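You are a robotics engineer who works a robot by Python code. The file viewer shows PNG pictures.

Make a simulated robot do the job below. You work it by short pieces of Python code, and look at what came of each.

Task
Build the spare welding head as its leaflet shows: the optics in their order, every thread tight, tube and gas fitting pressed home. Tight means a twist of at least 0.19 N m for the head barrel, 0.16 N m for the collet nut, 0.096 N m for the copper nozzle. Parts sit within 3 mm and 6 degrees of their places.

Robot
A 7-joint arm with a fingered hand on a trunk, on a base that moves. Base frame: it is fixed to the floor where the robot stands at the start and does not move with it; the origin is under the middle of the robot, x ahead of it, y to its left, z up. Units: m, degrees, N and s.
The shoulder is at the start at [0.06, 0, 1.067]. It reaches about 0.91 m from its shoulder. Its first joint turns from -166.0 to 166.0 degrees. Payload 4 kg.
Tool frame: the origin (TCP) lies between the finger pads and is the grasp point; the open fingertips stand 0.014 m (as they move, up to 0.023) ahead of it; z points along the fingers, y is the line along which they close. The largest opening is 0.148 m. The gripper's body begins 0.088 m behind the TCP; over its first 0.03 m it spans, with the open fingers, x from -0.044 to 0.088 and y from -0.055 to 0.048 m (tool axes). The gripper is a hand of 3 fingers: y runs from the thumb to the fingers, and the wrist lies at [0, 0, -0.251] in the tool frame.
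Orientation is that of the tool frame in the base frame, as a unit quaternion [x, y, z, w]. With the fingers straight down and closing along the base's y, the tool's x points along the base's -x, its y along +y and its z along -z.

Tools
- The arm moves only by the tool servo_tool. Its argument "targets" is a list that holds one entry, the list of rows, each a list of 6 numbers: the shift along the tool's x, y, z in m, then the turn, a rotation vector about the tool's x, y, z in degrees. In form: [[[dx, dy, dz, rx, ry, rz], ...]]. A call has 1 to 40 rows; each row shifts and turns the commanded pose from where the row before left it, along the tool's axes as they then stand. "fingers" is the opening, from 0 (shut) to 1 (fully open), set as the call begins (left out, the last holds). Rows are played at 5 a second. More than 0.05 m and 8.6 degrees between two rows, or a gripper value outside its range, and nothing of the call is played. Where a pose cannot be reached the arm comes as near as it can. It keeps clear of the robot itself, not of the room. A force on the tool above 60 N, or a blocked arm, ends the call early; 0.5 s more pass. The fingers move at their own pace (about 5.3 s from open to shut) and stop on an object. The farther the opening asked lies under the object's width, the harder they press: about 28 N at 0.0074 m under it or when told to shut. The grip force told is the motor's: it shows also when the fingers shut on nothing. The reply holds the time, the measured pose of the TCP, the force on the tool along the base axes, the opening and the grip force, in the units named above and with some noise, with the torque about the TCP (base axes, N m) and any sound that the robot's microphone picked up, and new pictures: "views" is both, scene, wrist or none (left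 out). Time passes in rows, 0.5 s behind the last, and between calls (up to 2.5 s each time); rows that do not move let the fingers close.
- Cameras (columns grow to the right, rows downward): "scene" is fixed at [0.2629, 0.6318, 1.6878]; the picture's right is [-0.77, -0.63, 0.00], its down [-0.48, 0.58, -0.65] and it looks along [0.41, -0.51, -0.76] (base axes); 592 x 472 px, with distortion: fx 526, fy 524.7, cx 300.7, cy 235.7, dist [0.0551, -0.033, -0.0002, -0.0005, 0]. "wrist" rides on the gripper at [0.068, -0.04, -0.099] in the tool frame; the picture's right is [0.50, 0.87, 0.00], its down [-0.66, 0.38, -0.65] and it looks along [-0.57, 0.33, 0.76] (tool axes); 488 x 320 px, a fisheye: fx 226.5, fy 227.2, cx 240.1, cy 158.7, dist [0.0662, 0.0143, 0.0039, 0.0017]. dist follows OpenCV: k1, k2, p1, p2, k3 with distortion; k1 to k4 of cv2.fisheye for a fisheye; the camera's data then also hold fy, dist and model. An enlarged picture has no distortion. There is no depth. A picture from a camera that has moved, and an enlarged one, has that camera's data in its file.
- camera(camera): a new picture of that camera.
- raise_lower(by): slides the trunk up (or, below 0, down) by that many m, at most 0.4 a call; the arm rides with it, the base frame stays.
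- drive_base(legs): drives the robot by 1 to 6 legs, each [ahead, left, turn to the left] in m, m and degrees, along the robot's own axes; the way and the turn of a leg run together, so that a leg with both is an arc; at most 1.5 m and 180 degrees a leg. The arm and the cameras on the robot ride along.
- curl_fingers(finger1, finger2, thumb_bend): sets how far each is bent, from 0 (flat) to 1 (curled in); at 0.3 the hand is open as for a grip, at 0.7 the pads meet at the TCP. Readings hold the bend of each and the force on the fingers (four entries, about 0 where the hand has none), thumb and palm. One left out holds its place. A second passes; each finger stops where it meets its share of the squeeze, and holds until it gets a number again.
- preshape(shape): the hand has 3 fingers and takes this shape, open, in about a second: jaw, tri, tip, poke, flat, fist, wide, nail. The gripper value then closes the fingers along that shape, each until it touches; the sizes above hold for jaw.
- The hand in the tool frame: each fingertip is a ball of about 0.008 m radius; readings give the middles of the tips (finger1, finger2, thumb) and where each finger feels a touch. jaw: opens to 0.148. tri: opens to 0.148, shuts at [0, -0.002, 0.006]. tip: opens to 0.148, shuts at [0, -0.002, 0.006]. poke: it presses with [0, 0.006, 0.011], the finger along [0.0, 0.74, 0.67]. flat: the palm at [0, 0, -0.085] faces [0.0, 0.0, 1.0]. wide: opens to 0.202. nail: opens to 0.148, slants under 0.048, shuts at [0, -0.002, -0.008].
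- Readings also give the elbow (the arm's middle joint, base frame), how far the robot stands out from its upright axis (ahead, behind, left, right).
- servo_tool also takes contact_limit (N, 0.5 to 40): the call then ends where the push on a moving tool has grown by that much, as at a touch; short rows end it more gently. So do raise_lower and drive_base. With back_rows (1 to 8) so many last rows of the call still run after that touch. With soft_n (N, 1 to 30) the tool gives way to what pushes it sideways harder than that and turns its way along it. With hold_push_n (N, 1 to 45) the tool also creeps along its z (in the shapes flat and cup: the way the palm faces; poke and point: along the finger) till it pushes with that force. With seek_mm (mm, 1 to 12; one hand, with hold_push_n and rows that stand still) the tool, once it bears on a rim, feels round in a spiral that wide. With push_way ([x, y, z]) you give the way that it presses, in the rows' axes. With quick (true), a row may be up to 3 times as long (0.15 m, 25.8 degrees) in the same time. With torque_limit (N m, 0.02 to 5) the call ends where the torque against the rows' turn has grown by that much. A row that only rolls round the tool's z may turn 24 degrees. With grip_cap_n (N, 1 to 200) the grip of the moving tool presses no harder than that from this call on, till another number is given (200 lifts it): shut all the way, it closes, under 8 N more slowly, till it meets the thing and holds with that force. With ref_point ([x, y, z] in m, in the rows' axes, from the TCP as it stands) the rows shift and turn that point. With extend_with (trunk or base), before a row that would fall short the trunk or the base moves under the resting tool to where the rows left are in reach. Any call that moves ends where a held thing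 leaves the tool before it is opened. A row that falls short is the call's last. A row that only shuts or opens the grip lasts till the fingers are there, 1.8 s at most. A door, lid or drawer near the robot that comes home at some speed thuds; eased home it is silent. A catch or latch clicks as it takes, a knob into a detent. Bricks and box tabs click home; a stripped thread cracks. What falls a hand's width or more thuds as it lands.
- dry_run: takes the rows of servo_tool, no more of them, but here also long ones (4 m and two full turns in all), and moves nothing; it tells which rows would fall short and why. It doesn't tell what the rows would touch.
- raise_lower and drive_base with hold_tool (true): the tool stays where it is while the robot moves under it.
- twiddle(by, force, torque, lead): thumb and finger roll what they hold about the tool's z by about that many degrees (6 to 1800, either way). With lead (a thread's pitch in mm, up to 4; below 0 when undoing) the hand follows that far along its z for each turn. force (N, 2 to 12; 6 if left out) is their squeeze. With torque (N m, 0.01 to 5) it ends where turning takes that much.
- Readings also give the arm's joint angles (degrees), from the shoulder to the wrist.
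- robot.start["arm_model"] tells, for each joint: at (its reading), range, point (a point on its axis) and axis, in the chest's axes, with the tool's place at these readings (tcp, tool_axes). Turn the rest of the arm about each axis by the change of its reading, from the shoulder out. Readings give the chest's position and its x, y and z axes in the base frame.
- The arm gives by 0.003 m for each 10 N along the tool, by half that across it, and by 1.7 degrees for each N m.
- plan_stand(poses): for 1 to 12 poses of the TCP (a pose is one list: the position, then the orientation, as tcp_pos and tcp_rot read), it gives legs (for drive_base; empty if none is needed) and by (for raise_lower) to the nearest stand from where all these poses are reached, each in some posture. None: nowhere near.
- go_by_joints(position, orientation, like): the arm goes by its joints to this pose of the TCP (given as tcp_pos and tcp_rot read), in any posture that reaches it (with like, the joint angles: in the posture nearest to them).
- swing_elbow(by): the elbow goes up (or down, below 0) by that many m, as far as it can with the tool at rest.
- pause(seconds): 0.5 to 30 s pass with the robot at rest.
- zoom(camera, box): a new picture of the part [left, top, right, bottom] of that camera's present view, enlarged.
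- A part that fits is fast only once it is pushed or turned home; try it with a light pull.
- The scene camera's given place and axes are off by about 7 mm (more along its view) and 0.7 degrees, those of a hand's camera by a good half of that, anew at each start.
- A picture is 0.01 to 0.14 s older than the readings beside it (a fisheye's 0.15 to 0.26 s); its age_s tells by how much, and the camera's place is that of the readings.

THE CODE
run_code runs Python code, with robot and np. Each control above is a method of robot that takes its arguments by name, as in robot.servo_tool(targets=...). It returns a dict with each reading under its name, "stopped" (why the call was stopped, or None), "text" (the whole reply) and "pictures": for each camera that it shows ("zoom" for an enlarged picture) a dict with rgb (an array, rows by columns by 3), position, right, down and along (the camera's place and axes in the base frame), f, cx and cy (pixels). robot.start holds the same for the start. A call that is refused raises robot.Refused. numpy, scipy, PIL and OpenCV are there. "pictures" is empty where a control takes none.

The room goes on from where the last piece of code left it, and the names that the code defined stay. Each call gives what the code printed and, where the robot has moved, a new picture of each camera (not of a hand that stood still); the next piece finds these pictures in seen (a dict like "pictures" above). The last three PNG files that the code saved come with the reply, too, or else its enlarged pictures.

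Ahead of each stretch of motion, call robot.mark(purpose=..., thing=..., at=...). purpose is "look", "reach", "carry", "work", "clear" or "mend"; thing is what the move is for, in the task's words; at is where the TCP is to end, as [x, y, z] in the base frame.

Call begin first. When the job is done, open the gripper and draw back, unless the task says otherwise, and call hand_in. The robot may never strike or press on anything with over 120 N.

Request:
begin()

```text
The code runs in /workdir/runs/start0.
t: 0.0
tcp_pos: [0.3928, -0.0456, 1.1203]
tcp_rot: [0.0, 1.0, 0.0, 0.0]
contact_force: [-0.1, 0.3, -0.1]
wrist_torque: [0.0, 0.01, -0.01]
gripper_width: 0.1479
grip_force: 0.0
shape: jaw
bend: [0.3, 0.3, 0.3]
finger forces: [0.0, 0.0, 0.0, 0.0, 0.1, 0.0]
fingertips: [[0.0717, 0.0409, 0.0056], [-0.0709, 0.041, 0.0064], [-0.0003, -0.082, 0.0062]]
joint angles: [-11.4, -4.0, -18.0, 106.5, -1.3, 77.4, -96.3]
elbow: [0.0737, -0.0091, 1.4059]
trunk travel left (down, up): [-0.502, 0.088]
robot x, y, heading: [-0.0008, 0.0058, 0.0]
stands out: [0.477, 0.285, 0.322, 0.261]
chest position: [0.0005, 0.0004, 1.0671]
chest axes: [[1.0, 0.0, 0.0], [0.0, 1.0, -0.0001], [0.0, 0.0001, 1.0]]
at 0 s; pictures: scene, wrist
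```

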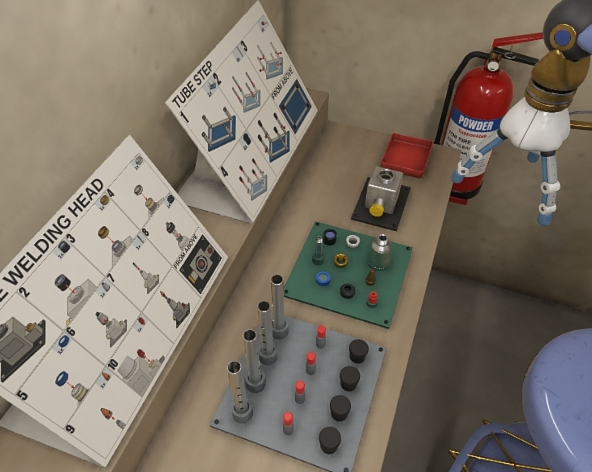

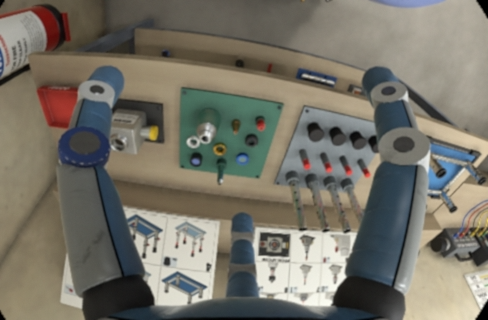

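```python
from PIL import Image
import cv2, json
print({k:(v if k not in('pictures','text') else None) for k,v in robot.start.items()})
def save(p,name,scale=1):
    im=Image.fromarray(p['rgb'].astype(np.uint8))
    if scale!=1: im=im.resize((int(im.width*scale),int(im.height*scale)),Image.LANCZOS)
    im.save(name)
r=robot.zoom(camera='scene',box=[0,130,240,472]); z1=r['pictures']['zoom']; print(z1['rgb'].shape, {k:v for k,v in z1.items() if k!='rgb'})
save(z1,'a.png',2)
r=robot.zoom(camera='scene',box=[280,150,440,330]); z2=r['pictures']['zoom']; print(z2['rgb'].shape)
save(z2,'b.png',2)
for c,p in robot.start['pictures'].items(): print(c,{k:v for k,v in p.items() if k!='rgb'})
```

```text
{'stopped': None, 'text': None, 't': 0.0, 'tcp_pos': [0.3928, -0.0456, 1.1203], 'tcp_rot': [0.0, 1.0, 0.0, 0.0], 'contact_force': [-0.1, 0.3, -0.1], 'wrist_torque': [0.0, 0.01, -0.01], 'gripper_width': 0.1479, 'grip_force': 0.0, 'shape': 'jaw', 'bend': [0.3, 0.3, 0.3], 'finger forces': [0.0, 0.0, 0.0, 0.0, 0.1, 0.0], 'fingertips': [[0.0717, 0.0409, 0.0056], [-0.0709, 0.041, 0.0064], [-0.0003, -0.082, 0.0062]], 'joint angles': [-11.4, -4.0, -18.0, 106.5, -1.3, 77.4, -96.3], 'elbow': [0.0737, -0.0091, 1.4059], 'trunk travel left (down, up)': [-0.502, 0.088], 'robot x, y, heading': [-0.0008, 0.0058, 0.0], 'stands out': [0.477, 0.285, 0.322, 0.261], 'chest position': [0.0005, 0.0004, 1.0671], 'chest axes': [[1.0, 0.0, 0.0], [0.0, 1.0, -0.0001], [0.0, 0.0001, 1.0]], 'pictures': None, 'arm_model': {'at': [-11.39, -4.05, -18.04, 106.47, -1.28, 77.38, -96.33], 'range': [[-164.0, 164.0], [-84.0, 118.0], [-147.0, 147.0], [2.0, 147.0], [-164.0, 164.0], [-115.0, 115.0], [-172.0, 172.0]], 'point': [[0.06, 0.0, -0.1617], [0.06, -0.0001, 0.0002], [0.053, -0.0015, 0.1009], [0.0729, -0.009, 0.3384],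 [0.1811, -0.0218, 0.3514], [0.3944, -0.0455, 0.3034], [0.3944, -0.0455, 0.2334]], 'axis': [[0.0, 0.0001, -1.0], [-0.1975, 0.9803, 0.0001], [-0.0692, -0.014, 0.9975], [0.1151, 0.9931, 0.0219], [0.9699, -0.1076, -0.2184], [0.1102, 0.9939, 0.0001], [0.0, 0.0001, -1.0]], 'slides': [False, False, False, False, False, False, False], 'tcp': [0.3944, -0.0455, 0.0527], 'tool_axes': [[-1.0, -0.0001, 0.0], [-0.0001, 1.0, 0.0001], [0.0, 0.0001, -1.0]]}}
(476, 592, 3) {'position': array([0.2629, 0.6318, 1.6878]), 'right': array([-0.773 , -0.6344,  0.    ]), 'down': array([-0.4799,  0.5847, -0.6541]), 'along': array([ 0.415 , -0.5056, -0.7564]), 'f': 736.3, 'cx': 414.9, 'cy': 147.7, 'age_s': 0.039}
(476, 592, 3)
scene {'position': array([0.2629, 0.6318, 1.6878]), 'right': array([-0.773 , -0.6344,  0.    ]), 'down': array([-0.4799,  0.5847, -0.6541]), 'along': array([ 0.415 , -0.5056, -0.7564]), 'f': 526.0, 'cx': 300.7, 'cy': 235.7, 'fy': 524.7, 'dist': array([ 0.0551, -0.033 , -0.0002, -0.0005,  0.    ]), 'model': 'radial', 'age_s': 0.039}
wrist {'position': array([ 0.3261, -0.086 ,  1.2195]), 'right': array([-0.5007,  0.8656,  0.001 ]), 'down': array([0.6561, 0.3788, 0.6527]), 'along': array([ 0.5646,  0.3275, -0.7576]), 'f': 226.5, 'cx': 240.1, 'cy': 158.7, 'fy': 227.2, 'dist': array([0.0662, 0.0143, 0.0039, 0.0017]), 'model': 'fisheye', 'age_s': 0.213}
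at 0 s; pictures: a.png, b.png
```

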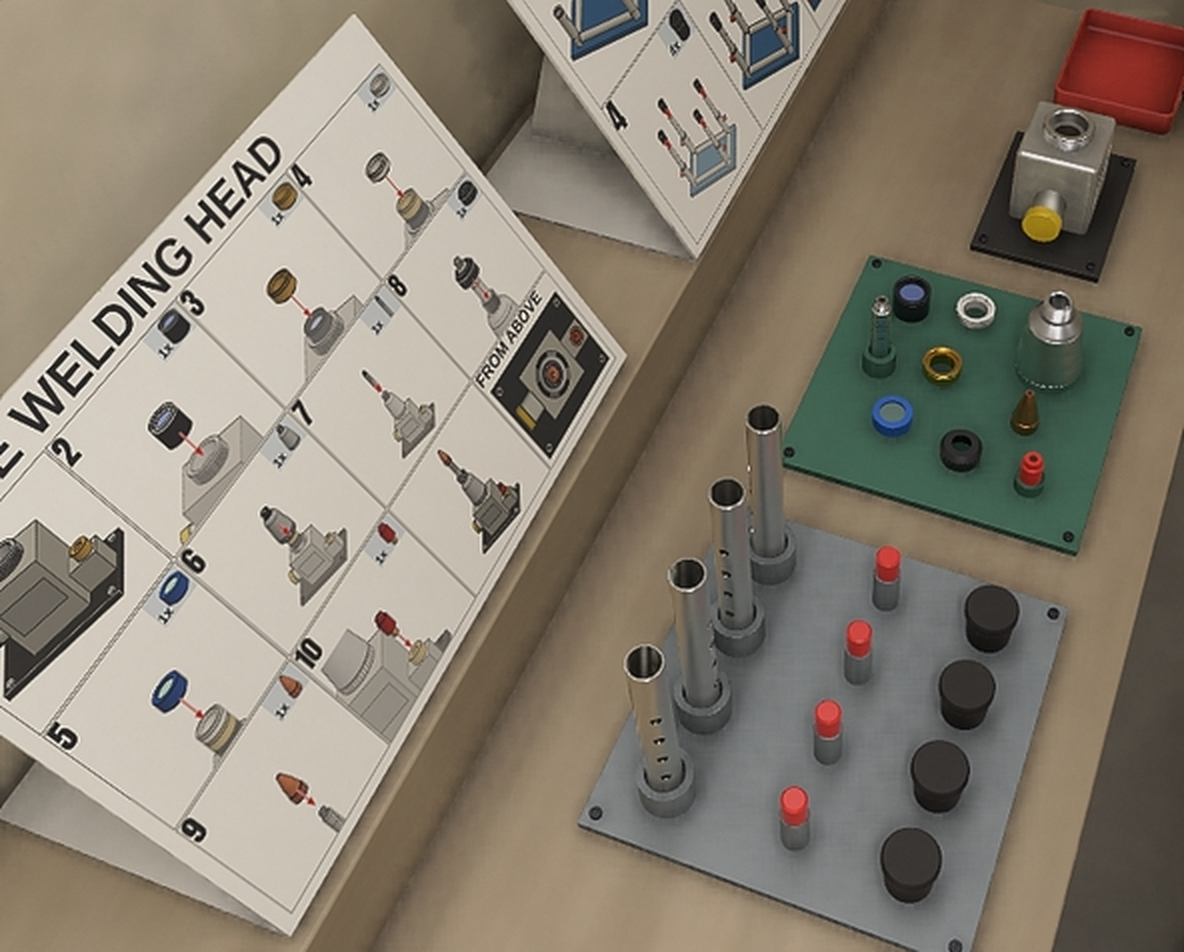

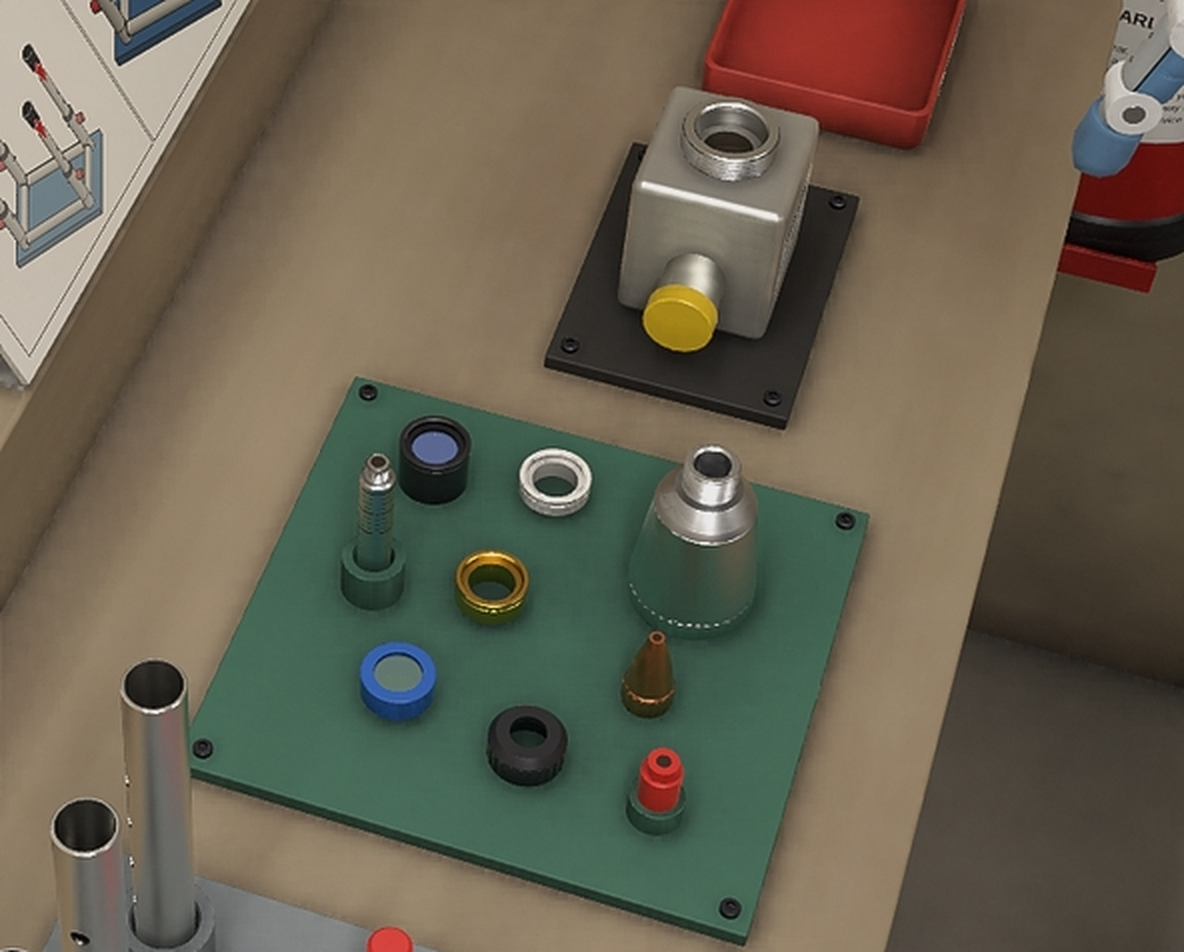

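```python
def zoom(cam,box):
    return robot.zoom(camera=cam,box=list(box))['pictures']['zoom']
def rot(p,ang,name,s=2):
    im=Image.fromarray(p['rgb'].astype(np.uint8)); im=im.resize((im.width*s,im.height*s),Image.LANCZOS).rotate(ang,resample=Image.BICUBIC,expand=True); im.save(name)
rot(zoom('scene',[0,225,125,345]),-45,'a.png')
rot(zoom('scene',[75,145,200,265]),-45,'b.png')
rot(zoom('scene',[35,315,165,440]),-45,'c.png')
```

```text
at 0 s; pictures: a.png, b.png, c.png
```

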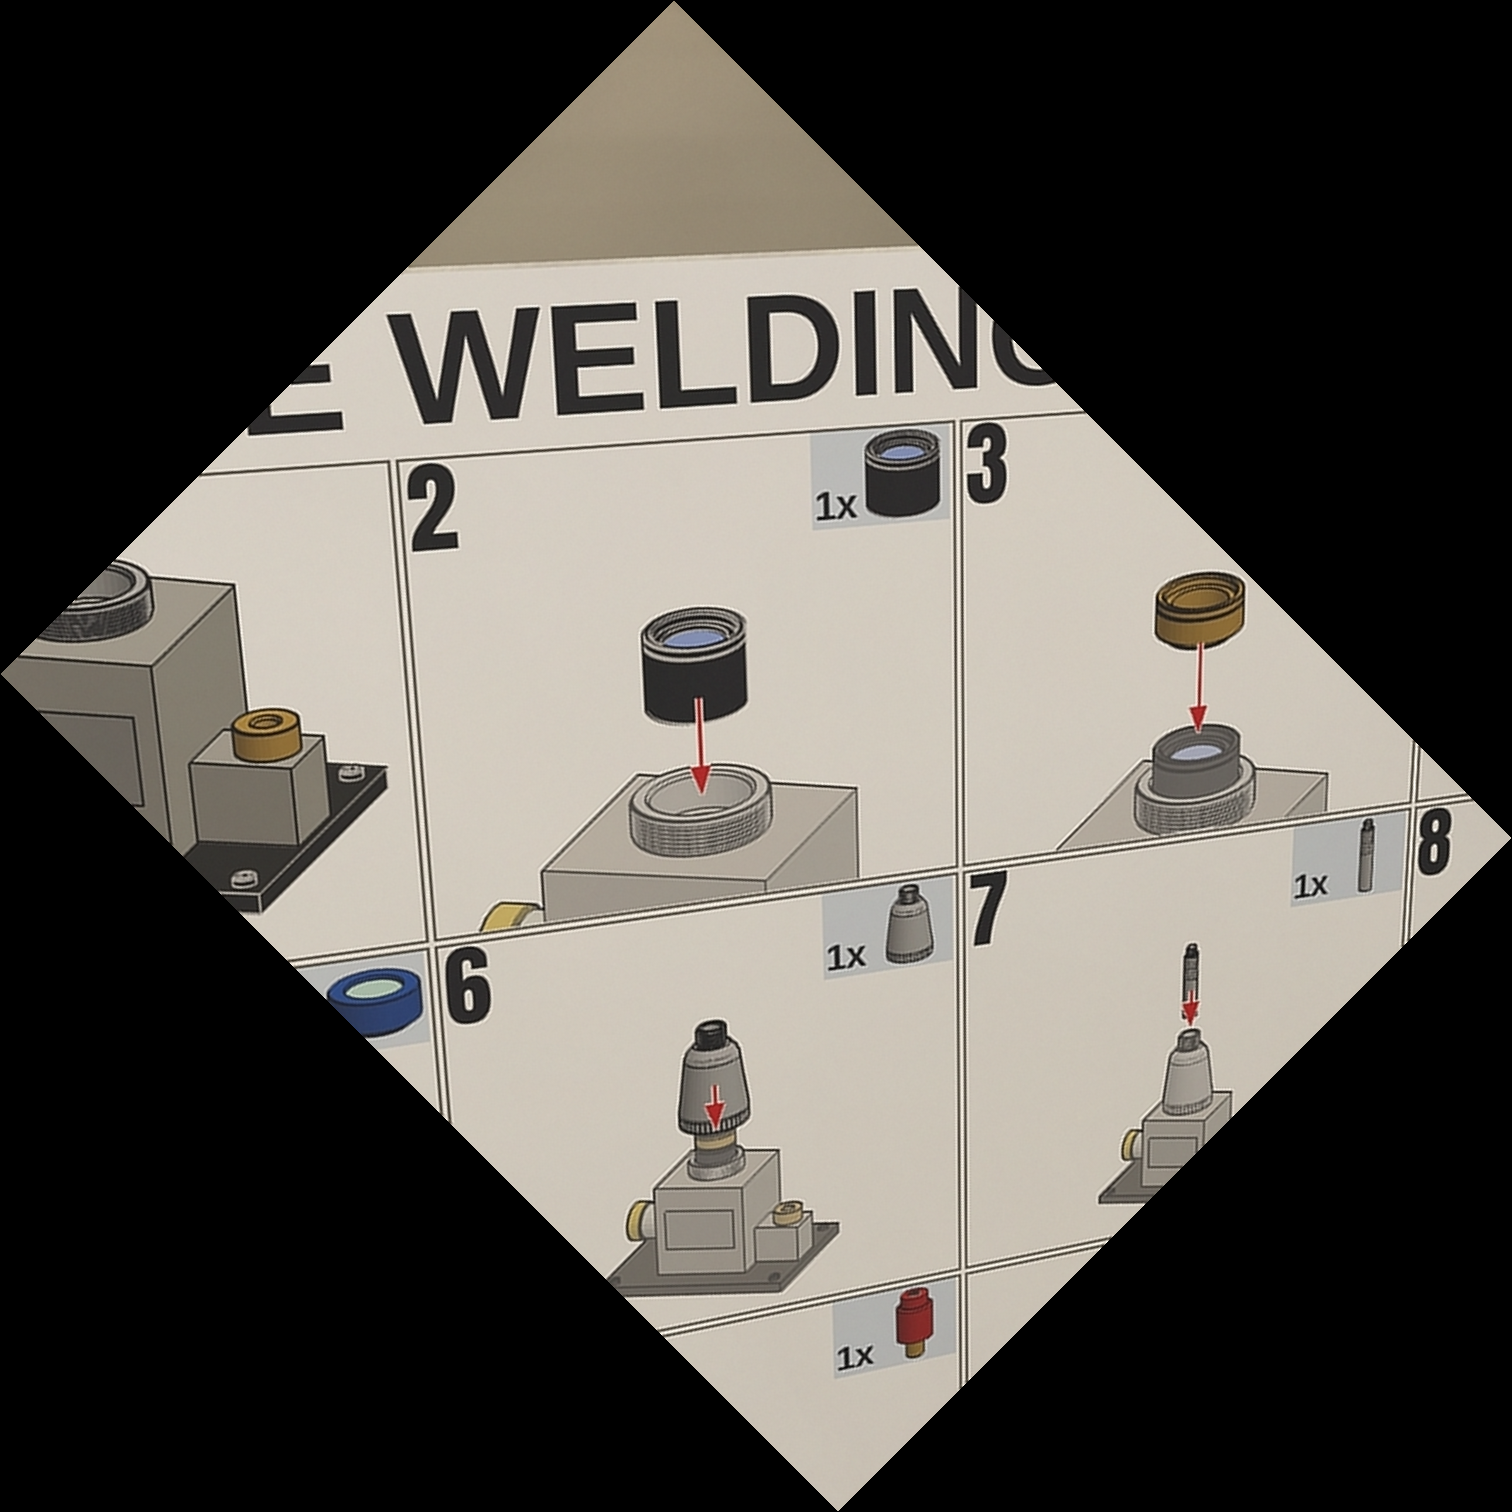

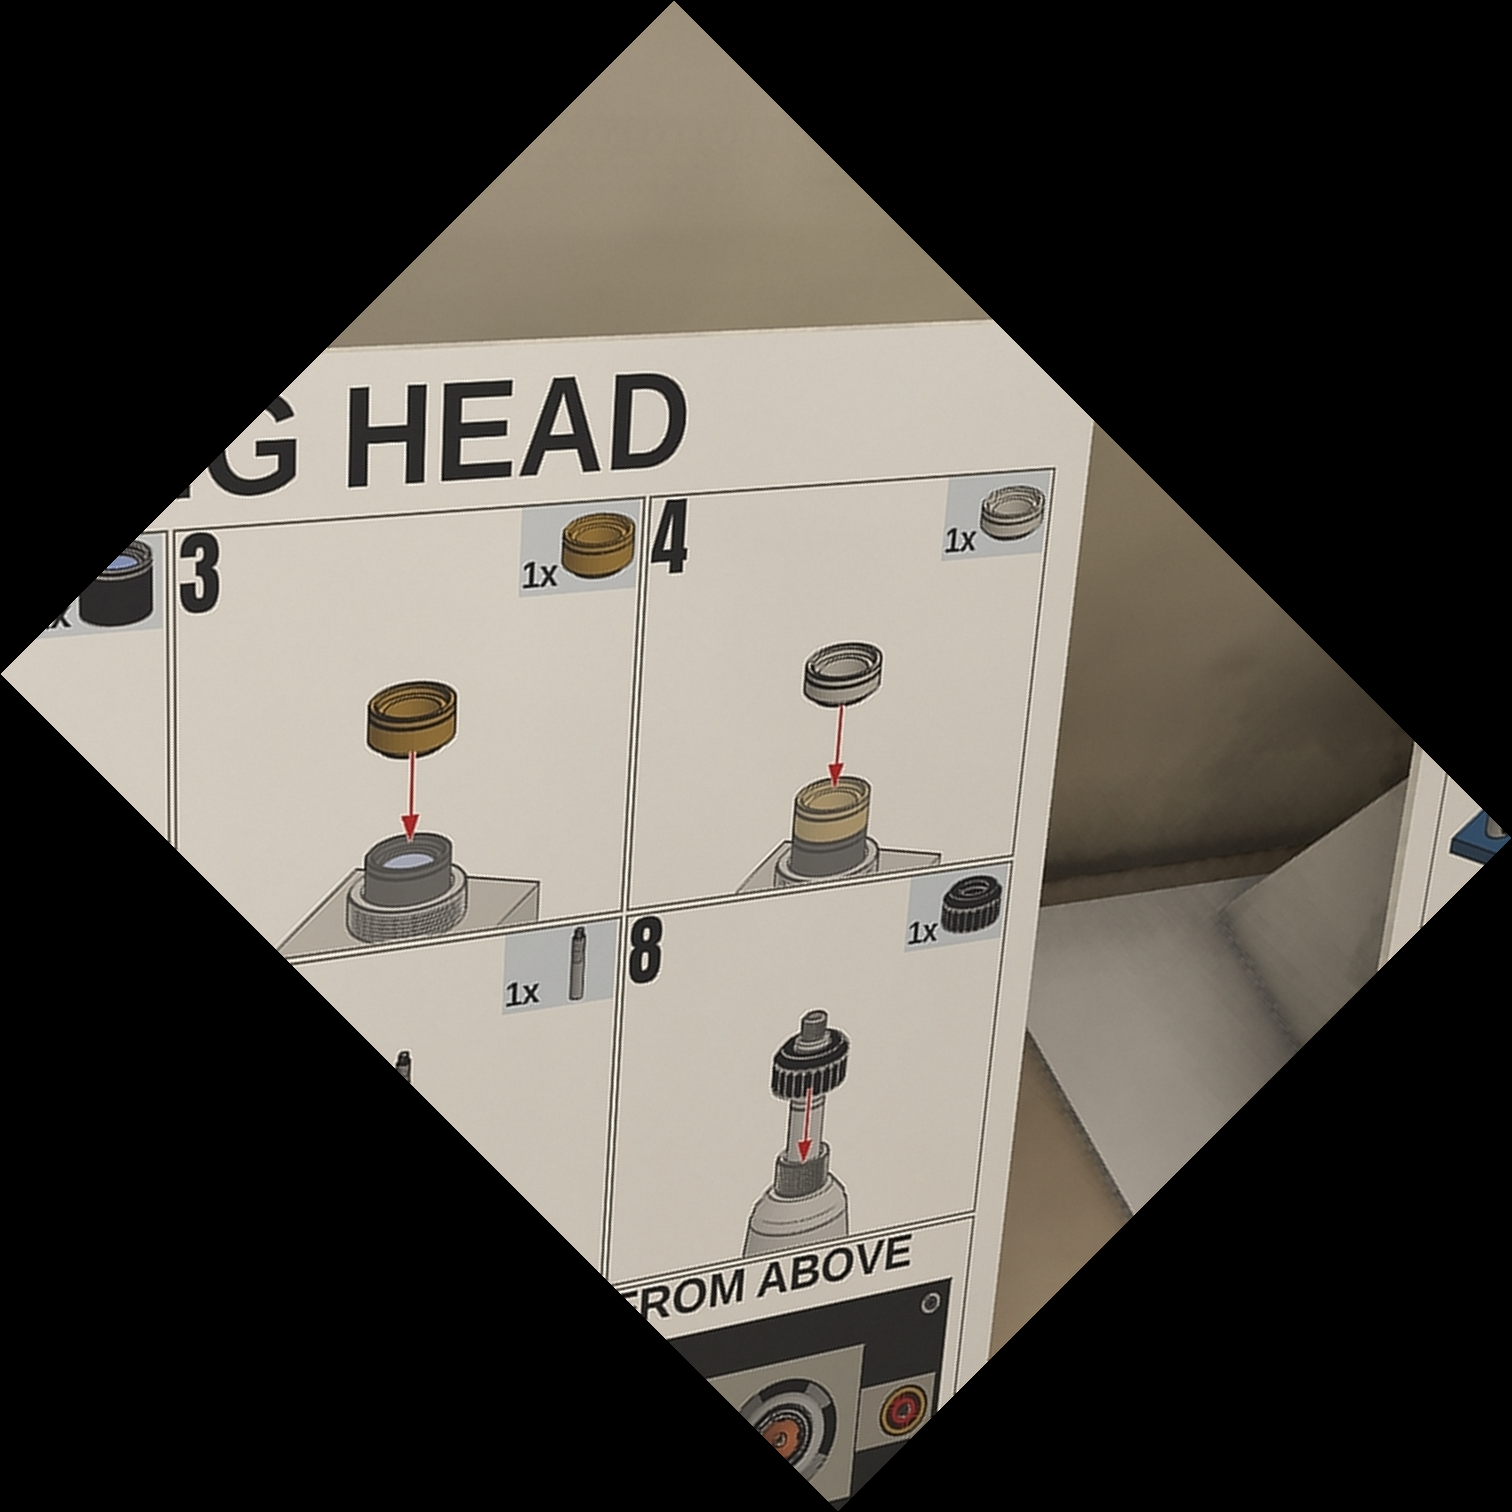

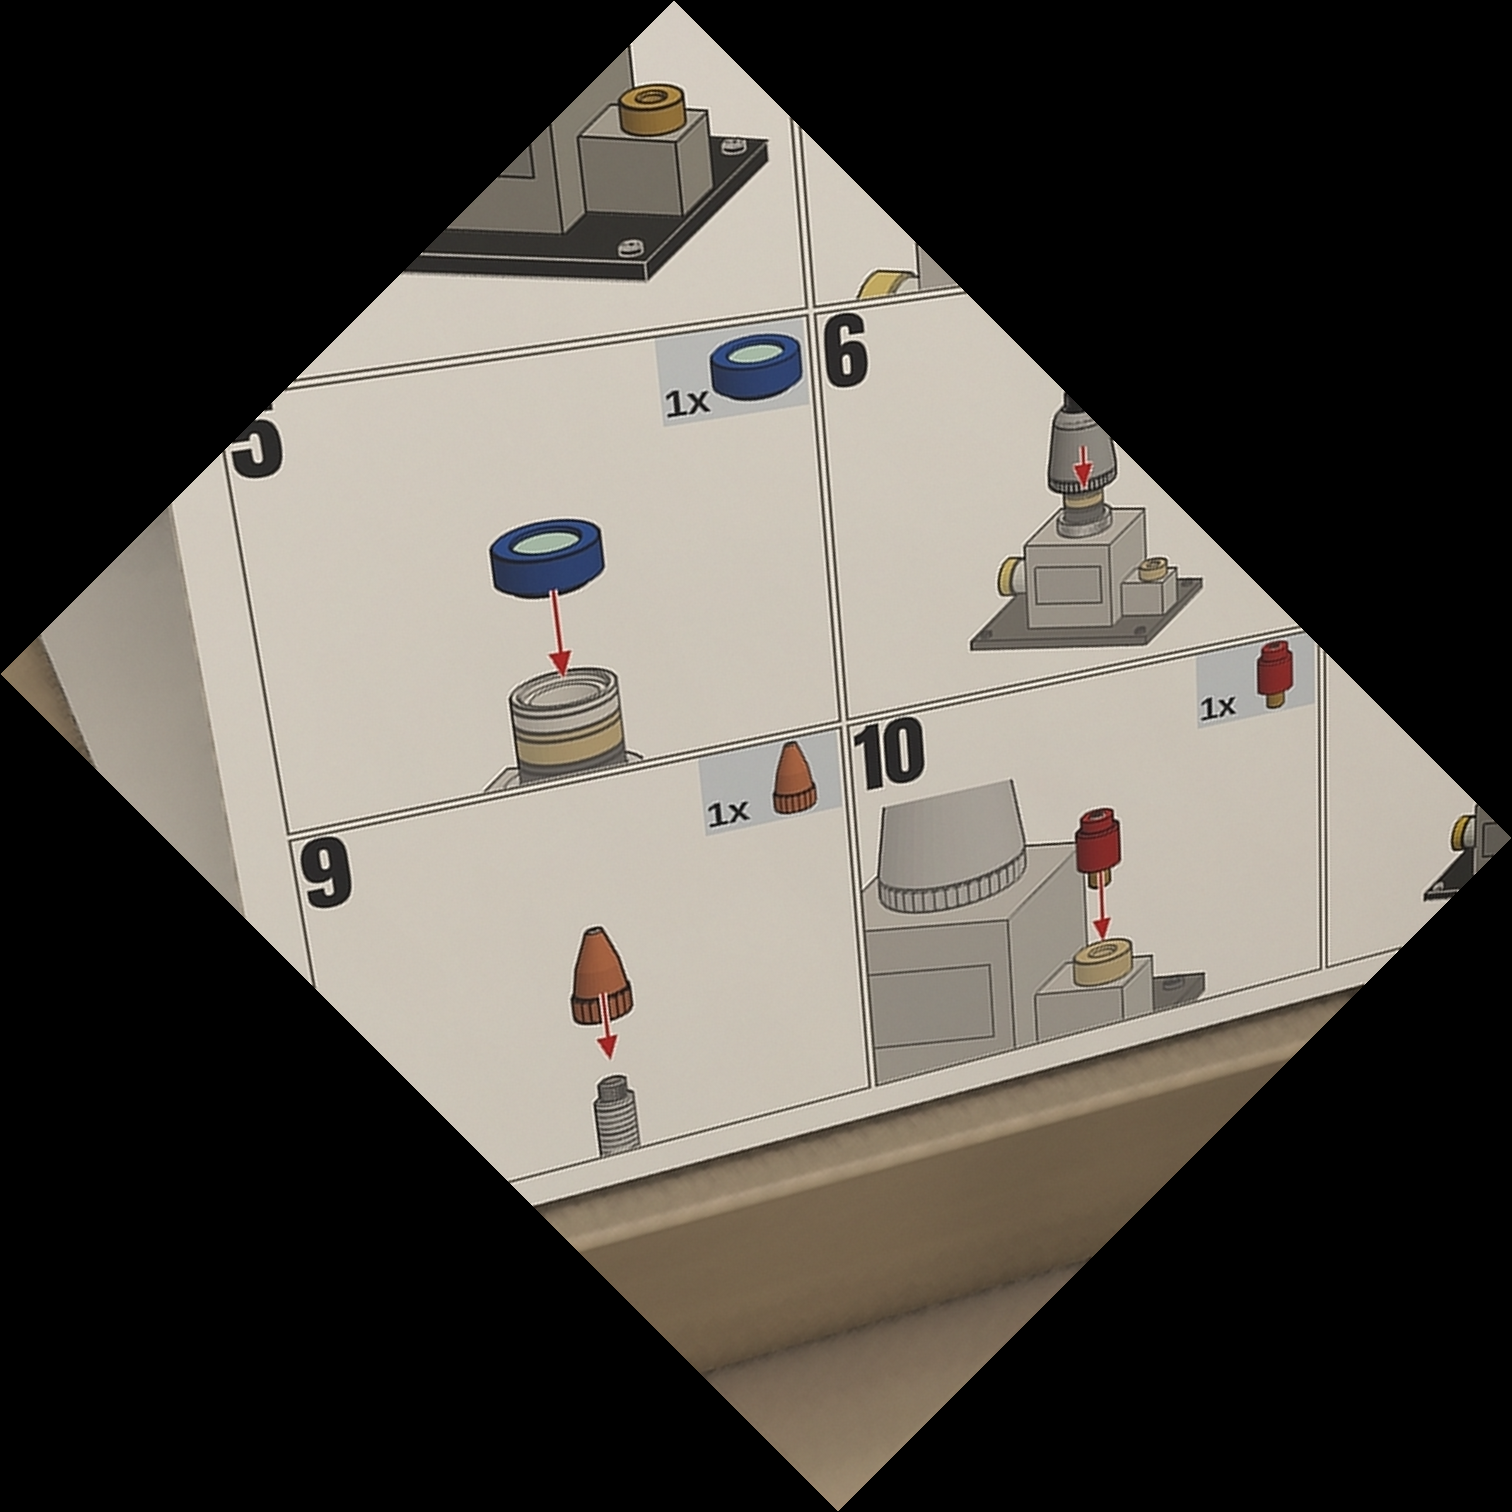

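```python
rot(zoom('scene',[140,230,235,335]),-45,'a.png')
w1=zoom('wrist',[170,80,290,190]); save(w1,'b.png',2)
w2=zoom('wrist',[80,90,180,165]); save(w2,'c.png',2)
print(w1['rgb'].shape,{k:v for k,v in w1.items() if k!='rgb'})
print(w2['rgb'].shape,{k:v for k,v in w2.items() if k!='rgb'})
print({k:v for k,v in z2.items() if k!='rgb'})
```

```text
(488, 488, 3) {'position': array([ 0.3261, -0.086 ,  1.2195]), 'right': array([-0.5007,  0.8656,  0.001 ]), 'down': array([0.6561, 0.3788, 0.6527]), 'along': array([ 0.5646,  0.3275, -0.7576]), 'f': 872.2, 'cx': 286.4, 'cy': 341.9, 'age_s': 0.213}
(488, 488, 3) {'position': array([ 0.3261, -0.086 ,  1.2195]), 'right': array([-0.5007,  0.8656,  0.001 ]), 'down': array([0.6561, 0.3788, 0.6527]), 'along': array([ 0.5646,  0.3275, -0.7576]), 'f': 861.6, 'cx': 721.1, 'cy': 384.2, 'age_s': 0.213}
{'position': array([0.2629, 0.6318, 1.6878]), 'right': array([-0.773 , -0.6344,  0.    ]), 'down': array([-0.4799,  0.5847, -0.6541]), 'along': array([ 0.415 , -0.5056, -0.7564]), 'f': 1389.9, 'cx': 139.8, 'cy': 226.6, 'age_s': 0.039}
at 0 s; pictures: a.png, b.png, c.png
```

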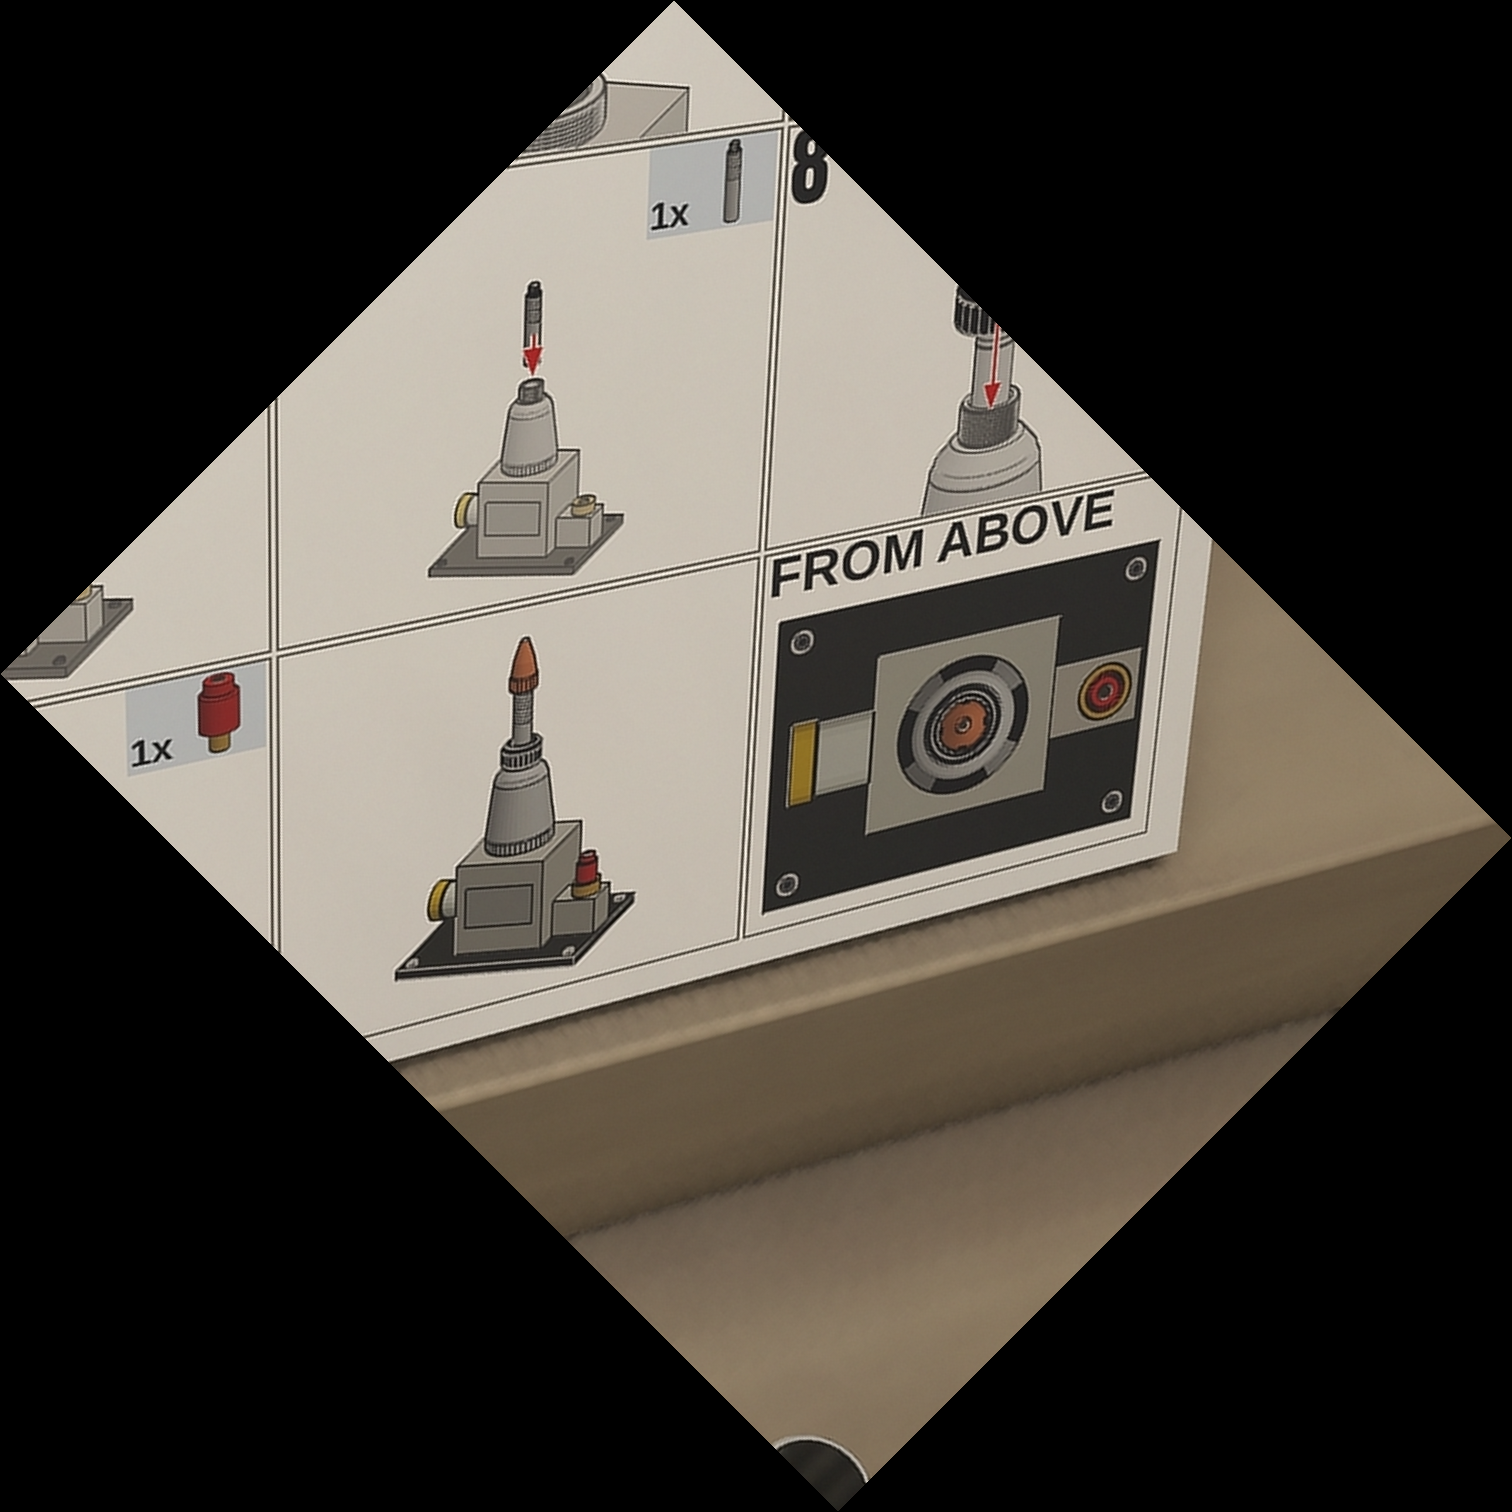

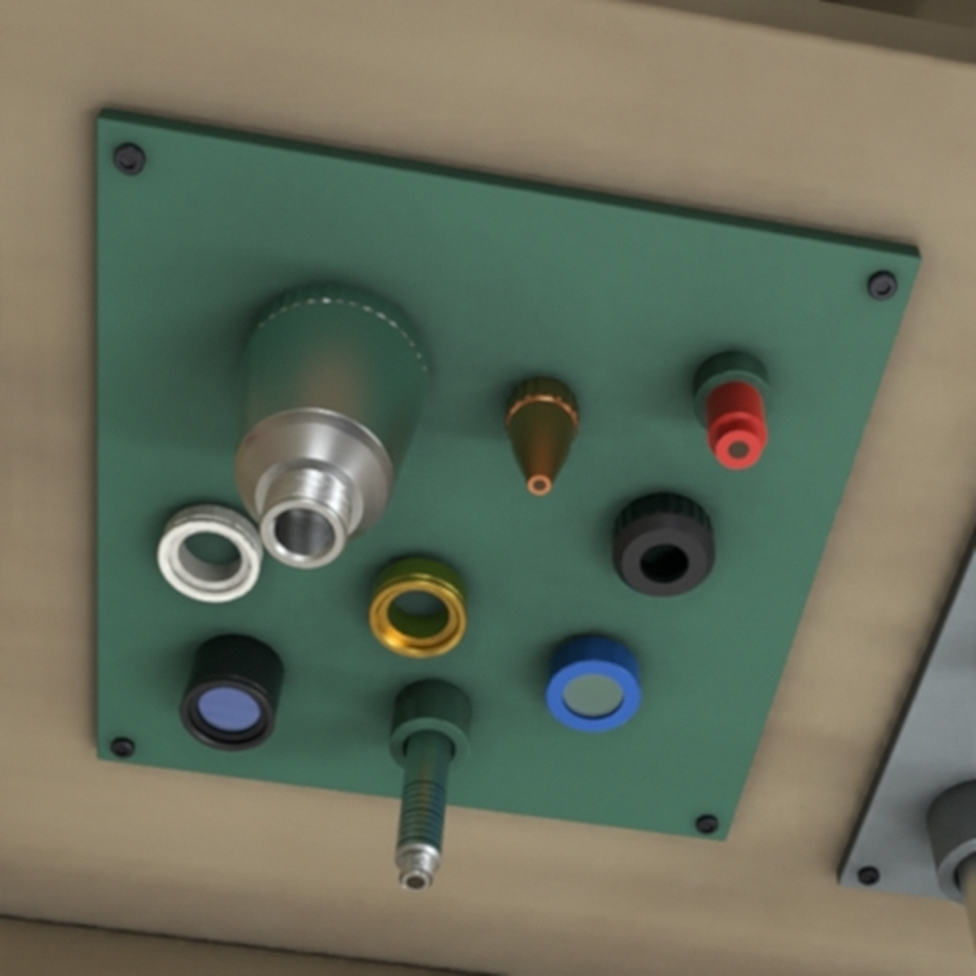

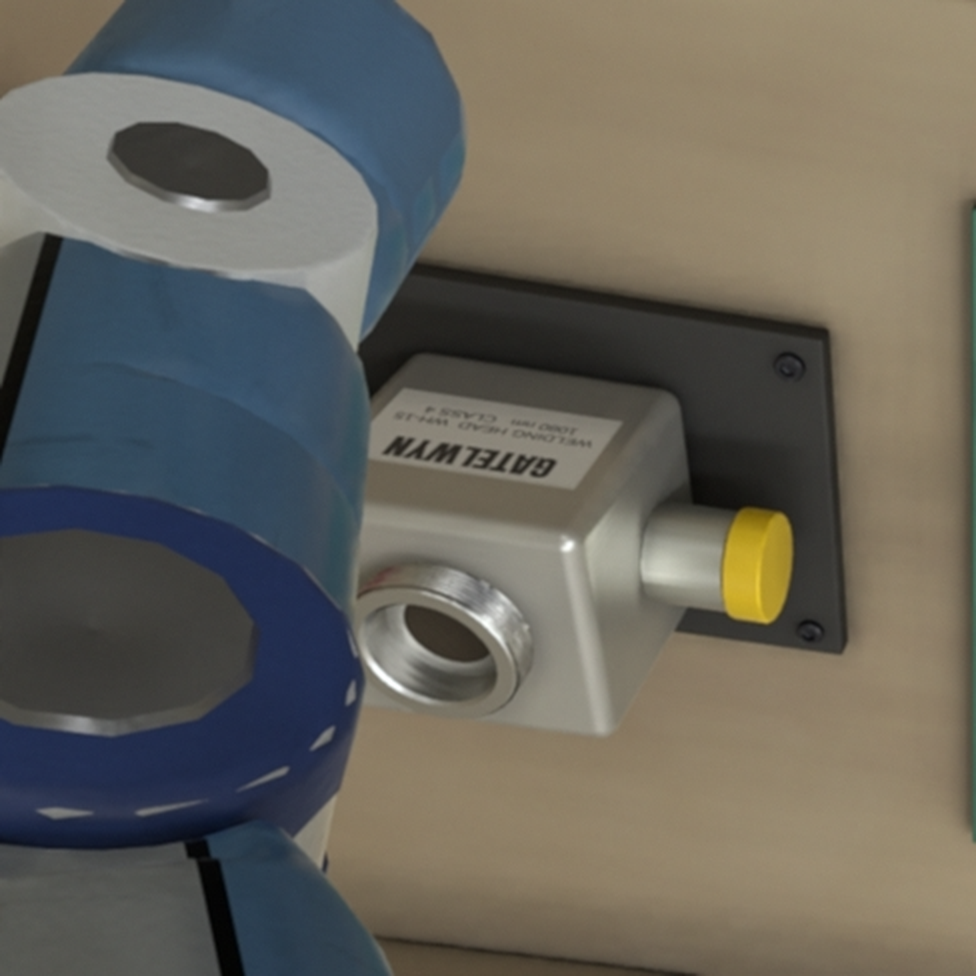

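```python
from scipy.spatial.transform import Rotation as Rot
np.set_printoptions(precision=4,suppress=True,linewidth=160)
def ray(p,u,v,s=2):
    u=(u+.5)/s-.5; v=(v+.5)/s-.5
    d=np.array(p['right'])*(u-p['cx'])/p['f']+np.array(p['down'])*(v-p['cy'])/p['f']+np.array(p['along'])
    return np.array(p['position']),d/np.linalg.norm(d)
def tri(rays):
    A=np.zeros((3,3));b=np.zeros(3)
    for o,d in rays:
        M=np.eye(3)-np.outer(d,d);A+=M;b+=M@o
    x=np.linalg.solve(A,b)
    return x,[round(float(np.linalg.norm(np.cross(x-o,d)))*1000,1) for o,d in rays]
pts={'s_fr':((845,521),(129,158)),'s_fl':((730,908),(881,285)),'s_br':((368,392),(122,747)),'s_bl':((203,748),(707,824)),
'lens':((435,442),(229,711)),'white':((555,476),(209,559)),'brass':((492,578),(418,616)),'blue':((398,671),(594,692)),
'barrel':((712,464),(303,532)),'tube':((378,462),(415,881)),'nut':((528,731),(662,563)),'nozzle':((657,637),(539,485)),'gas':((663,761),(738,449))}
P0={}
for k,(a,b) in pts.items():
    x,e=tri([ray(z2,*a),ray(w1,*b)]);P0[k]=x;print(k,x,e)
for k,(a,b) in {'neck':((731,134),(436,648)),'b_fl':((773,398),(789,366)),'b_bl':((570,345),(810,632))}.items():
    x,e=tri([ray(z2,*a),ray(w2,*b)]);P0[k]=x;print(k,x,e)
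save(zoom('scene',[200,0,592,472]),'a.png',2)
save(robot.start['pictures']['wrist'],'b.png',3)
```

```text
s_fr [ 0.5489 -0.0893  0.7898] [0.4, 0.4]
s_fl [0.4813 0.0998 0.7914] [1.2, 1.2]
s_br [ 0.7463 -0.018   0.7913] [1.3, 1.3]
s_bl [0.6789 0.1709 0.7926] [2.0, 2.0]
lens [0.6952 0.0021 0.8124] [2.0, 2.0]
white [ 0.6516 -0.024   0.8004] [1.3, 1.3]
brass [0.6378 0.0389 0.8038] [1.6, 1.6]
blue [0.6376 0.1006 0.8045] [2.3, 2.3]
barrel [ 0.5784 -0.0172  0.8692] [0.7, 0.7]
tube [0.6793 0.0638 0.8679] [1.2, 1.2]
nut [0.5816 0.0917 0.8061] [1.2, 1.2]
nozzle [0.5608 0.039  0.8301] [0.9, 0.9]
gas [0.528  0.0815 0.8239] [1.2, 1.2]
neck [ 0.6739 -0.1739  0.8752] [0.4, 0.4]
b_fl [ 0.6097 -0.1282  0.7905] [0.3, 0.3]
b_bl [ 0.6954 -0.0971  0.7912] [0.8, 0.8]
at 0 s; pictures: a.png, b.png
```

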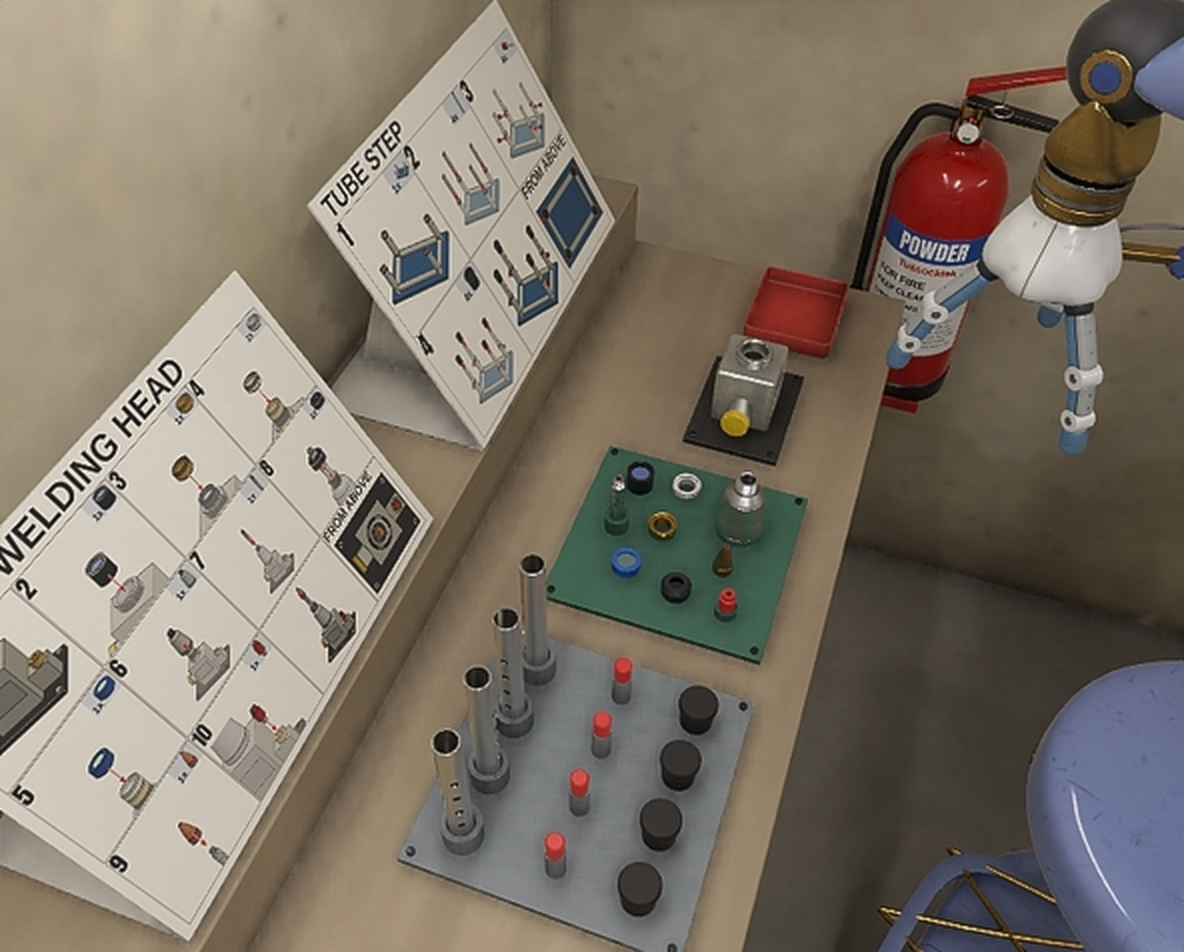

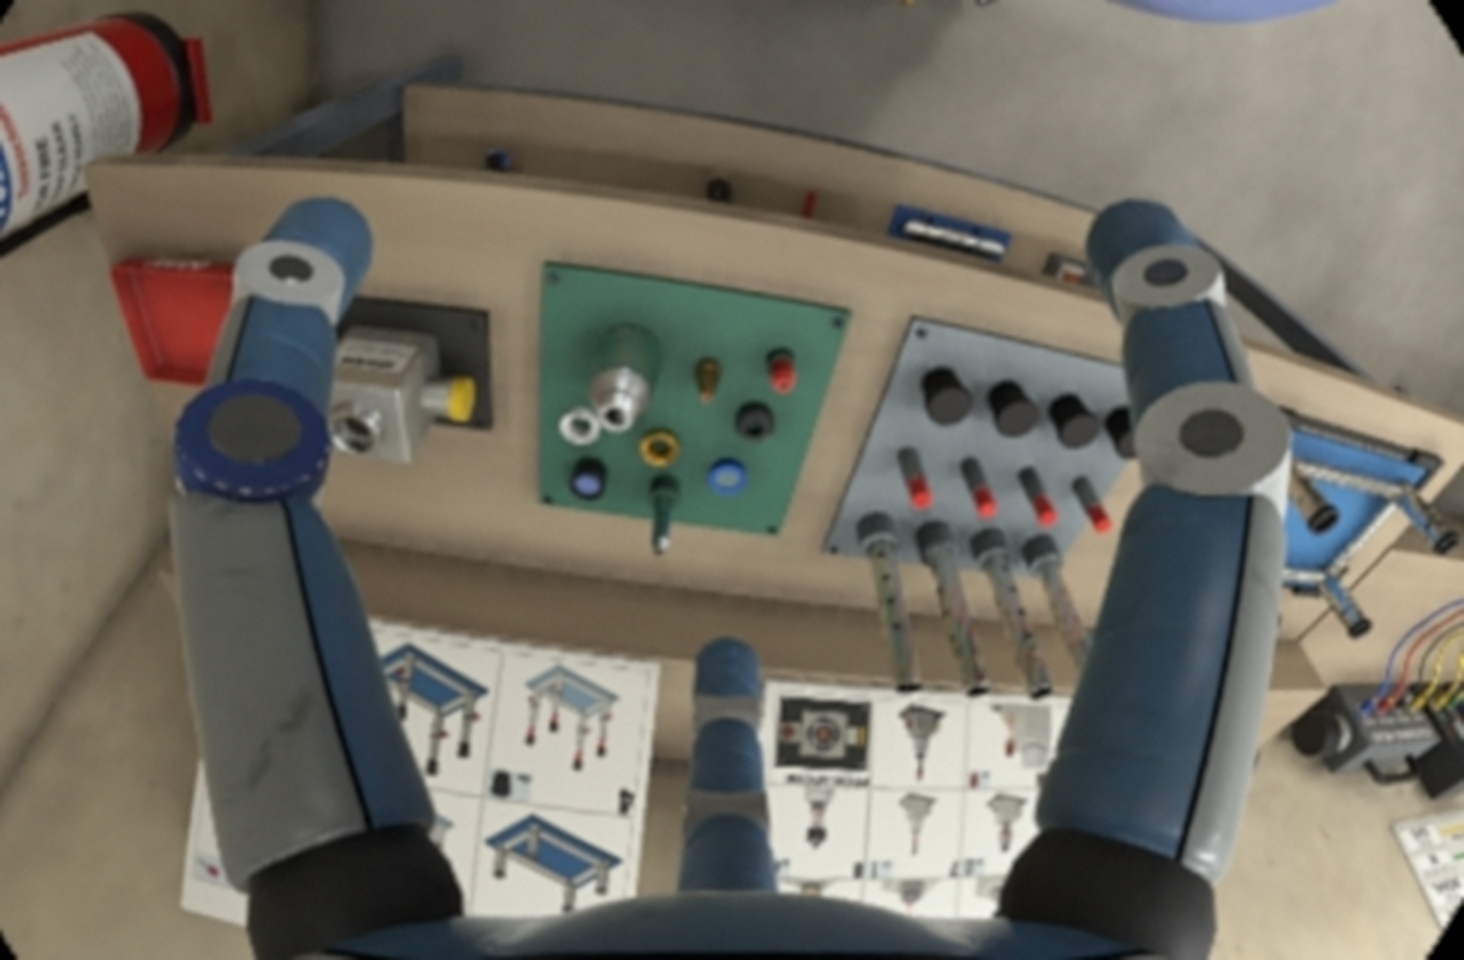

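```python
def montage(ps,name,cols=2,s=1):
    ims=[Image.fromarray((p['rgb'] if isinstance(p,dict) else p).astype(np.uint8)) for p in ps]
    ims=[i.resize((int(i.width*s),int(i.height*s)),Image.LANCZOS) for i in ims]
    w=max(i.width for i in ims);h=max(i.height for i in ims)
    M=Image.new('RGB',(w*cols,h*((len(ims)+cols-1)//cols)))
    for k,i in enumerate(ims): M.paste(i,((k%cols)*w,(k//cols)*h))
    M.save(name)
montage([zoom('wrist',[25,70,95,140]),zoom('wrist',[140,20,290,100]),zoom('wrist',[280,40,380,120]),zoom('wrist',[250,220,370,320])],'a.png',2,1.4)
montage([zoom('scene',[305,222,385,282]),zoom('scene',[305,255,395,315]),zoom('scene',[345,155,425,235]),zoom('scene',[345,220,425,290])],'b.png',2,1.3)
```

```text
at 0 s; pictures: a.png, b.png
```

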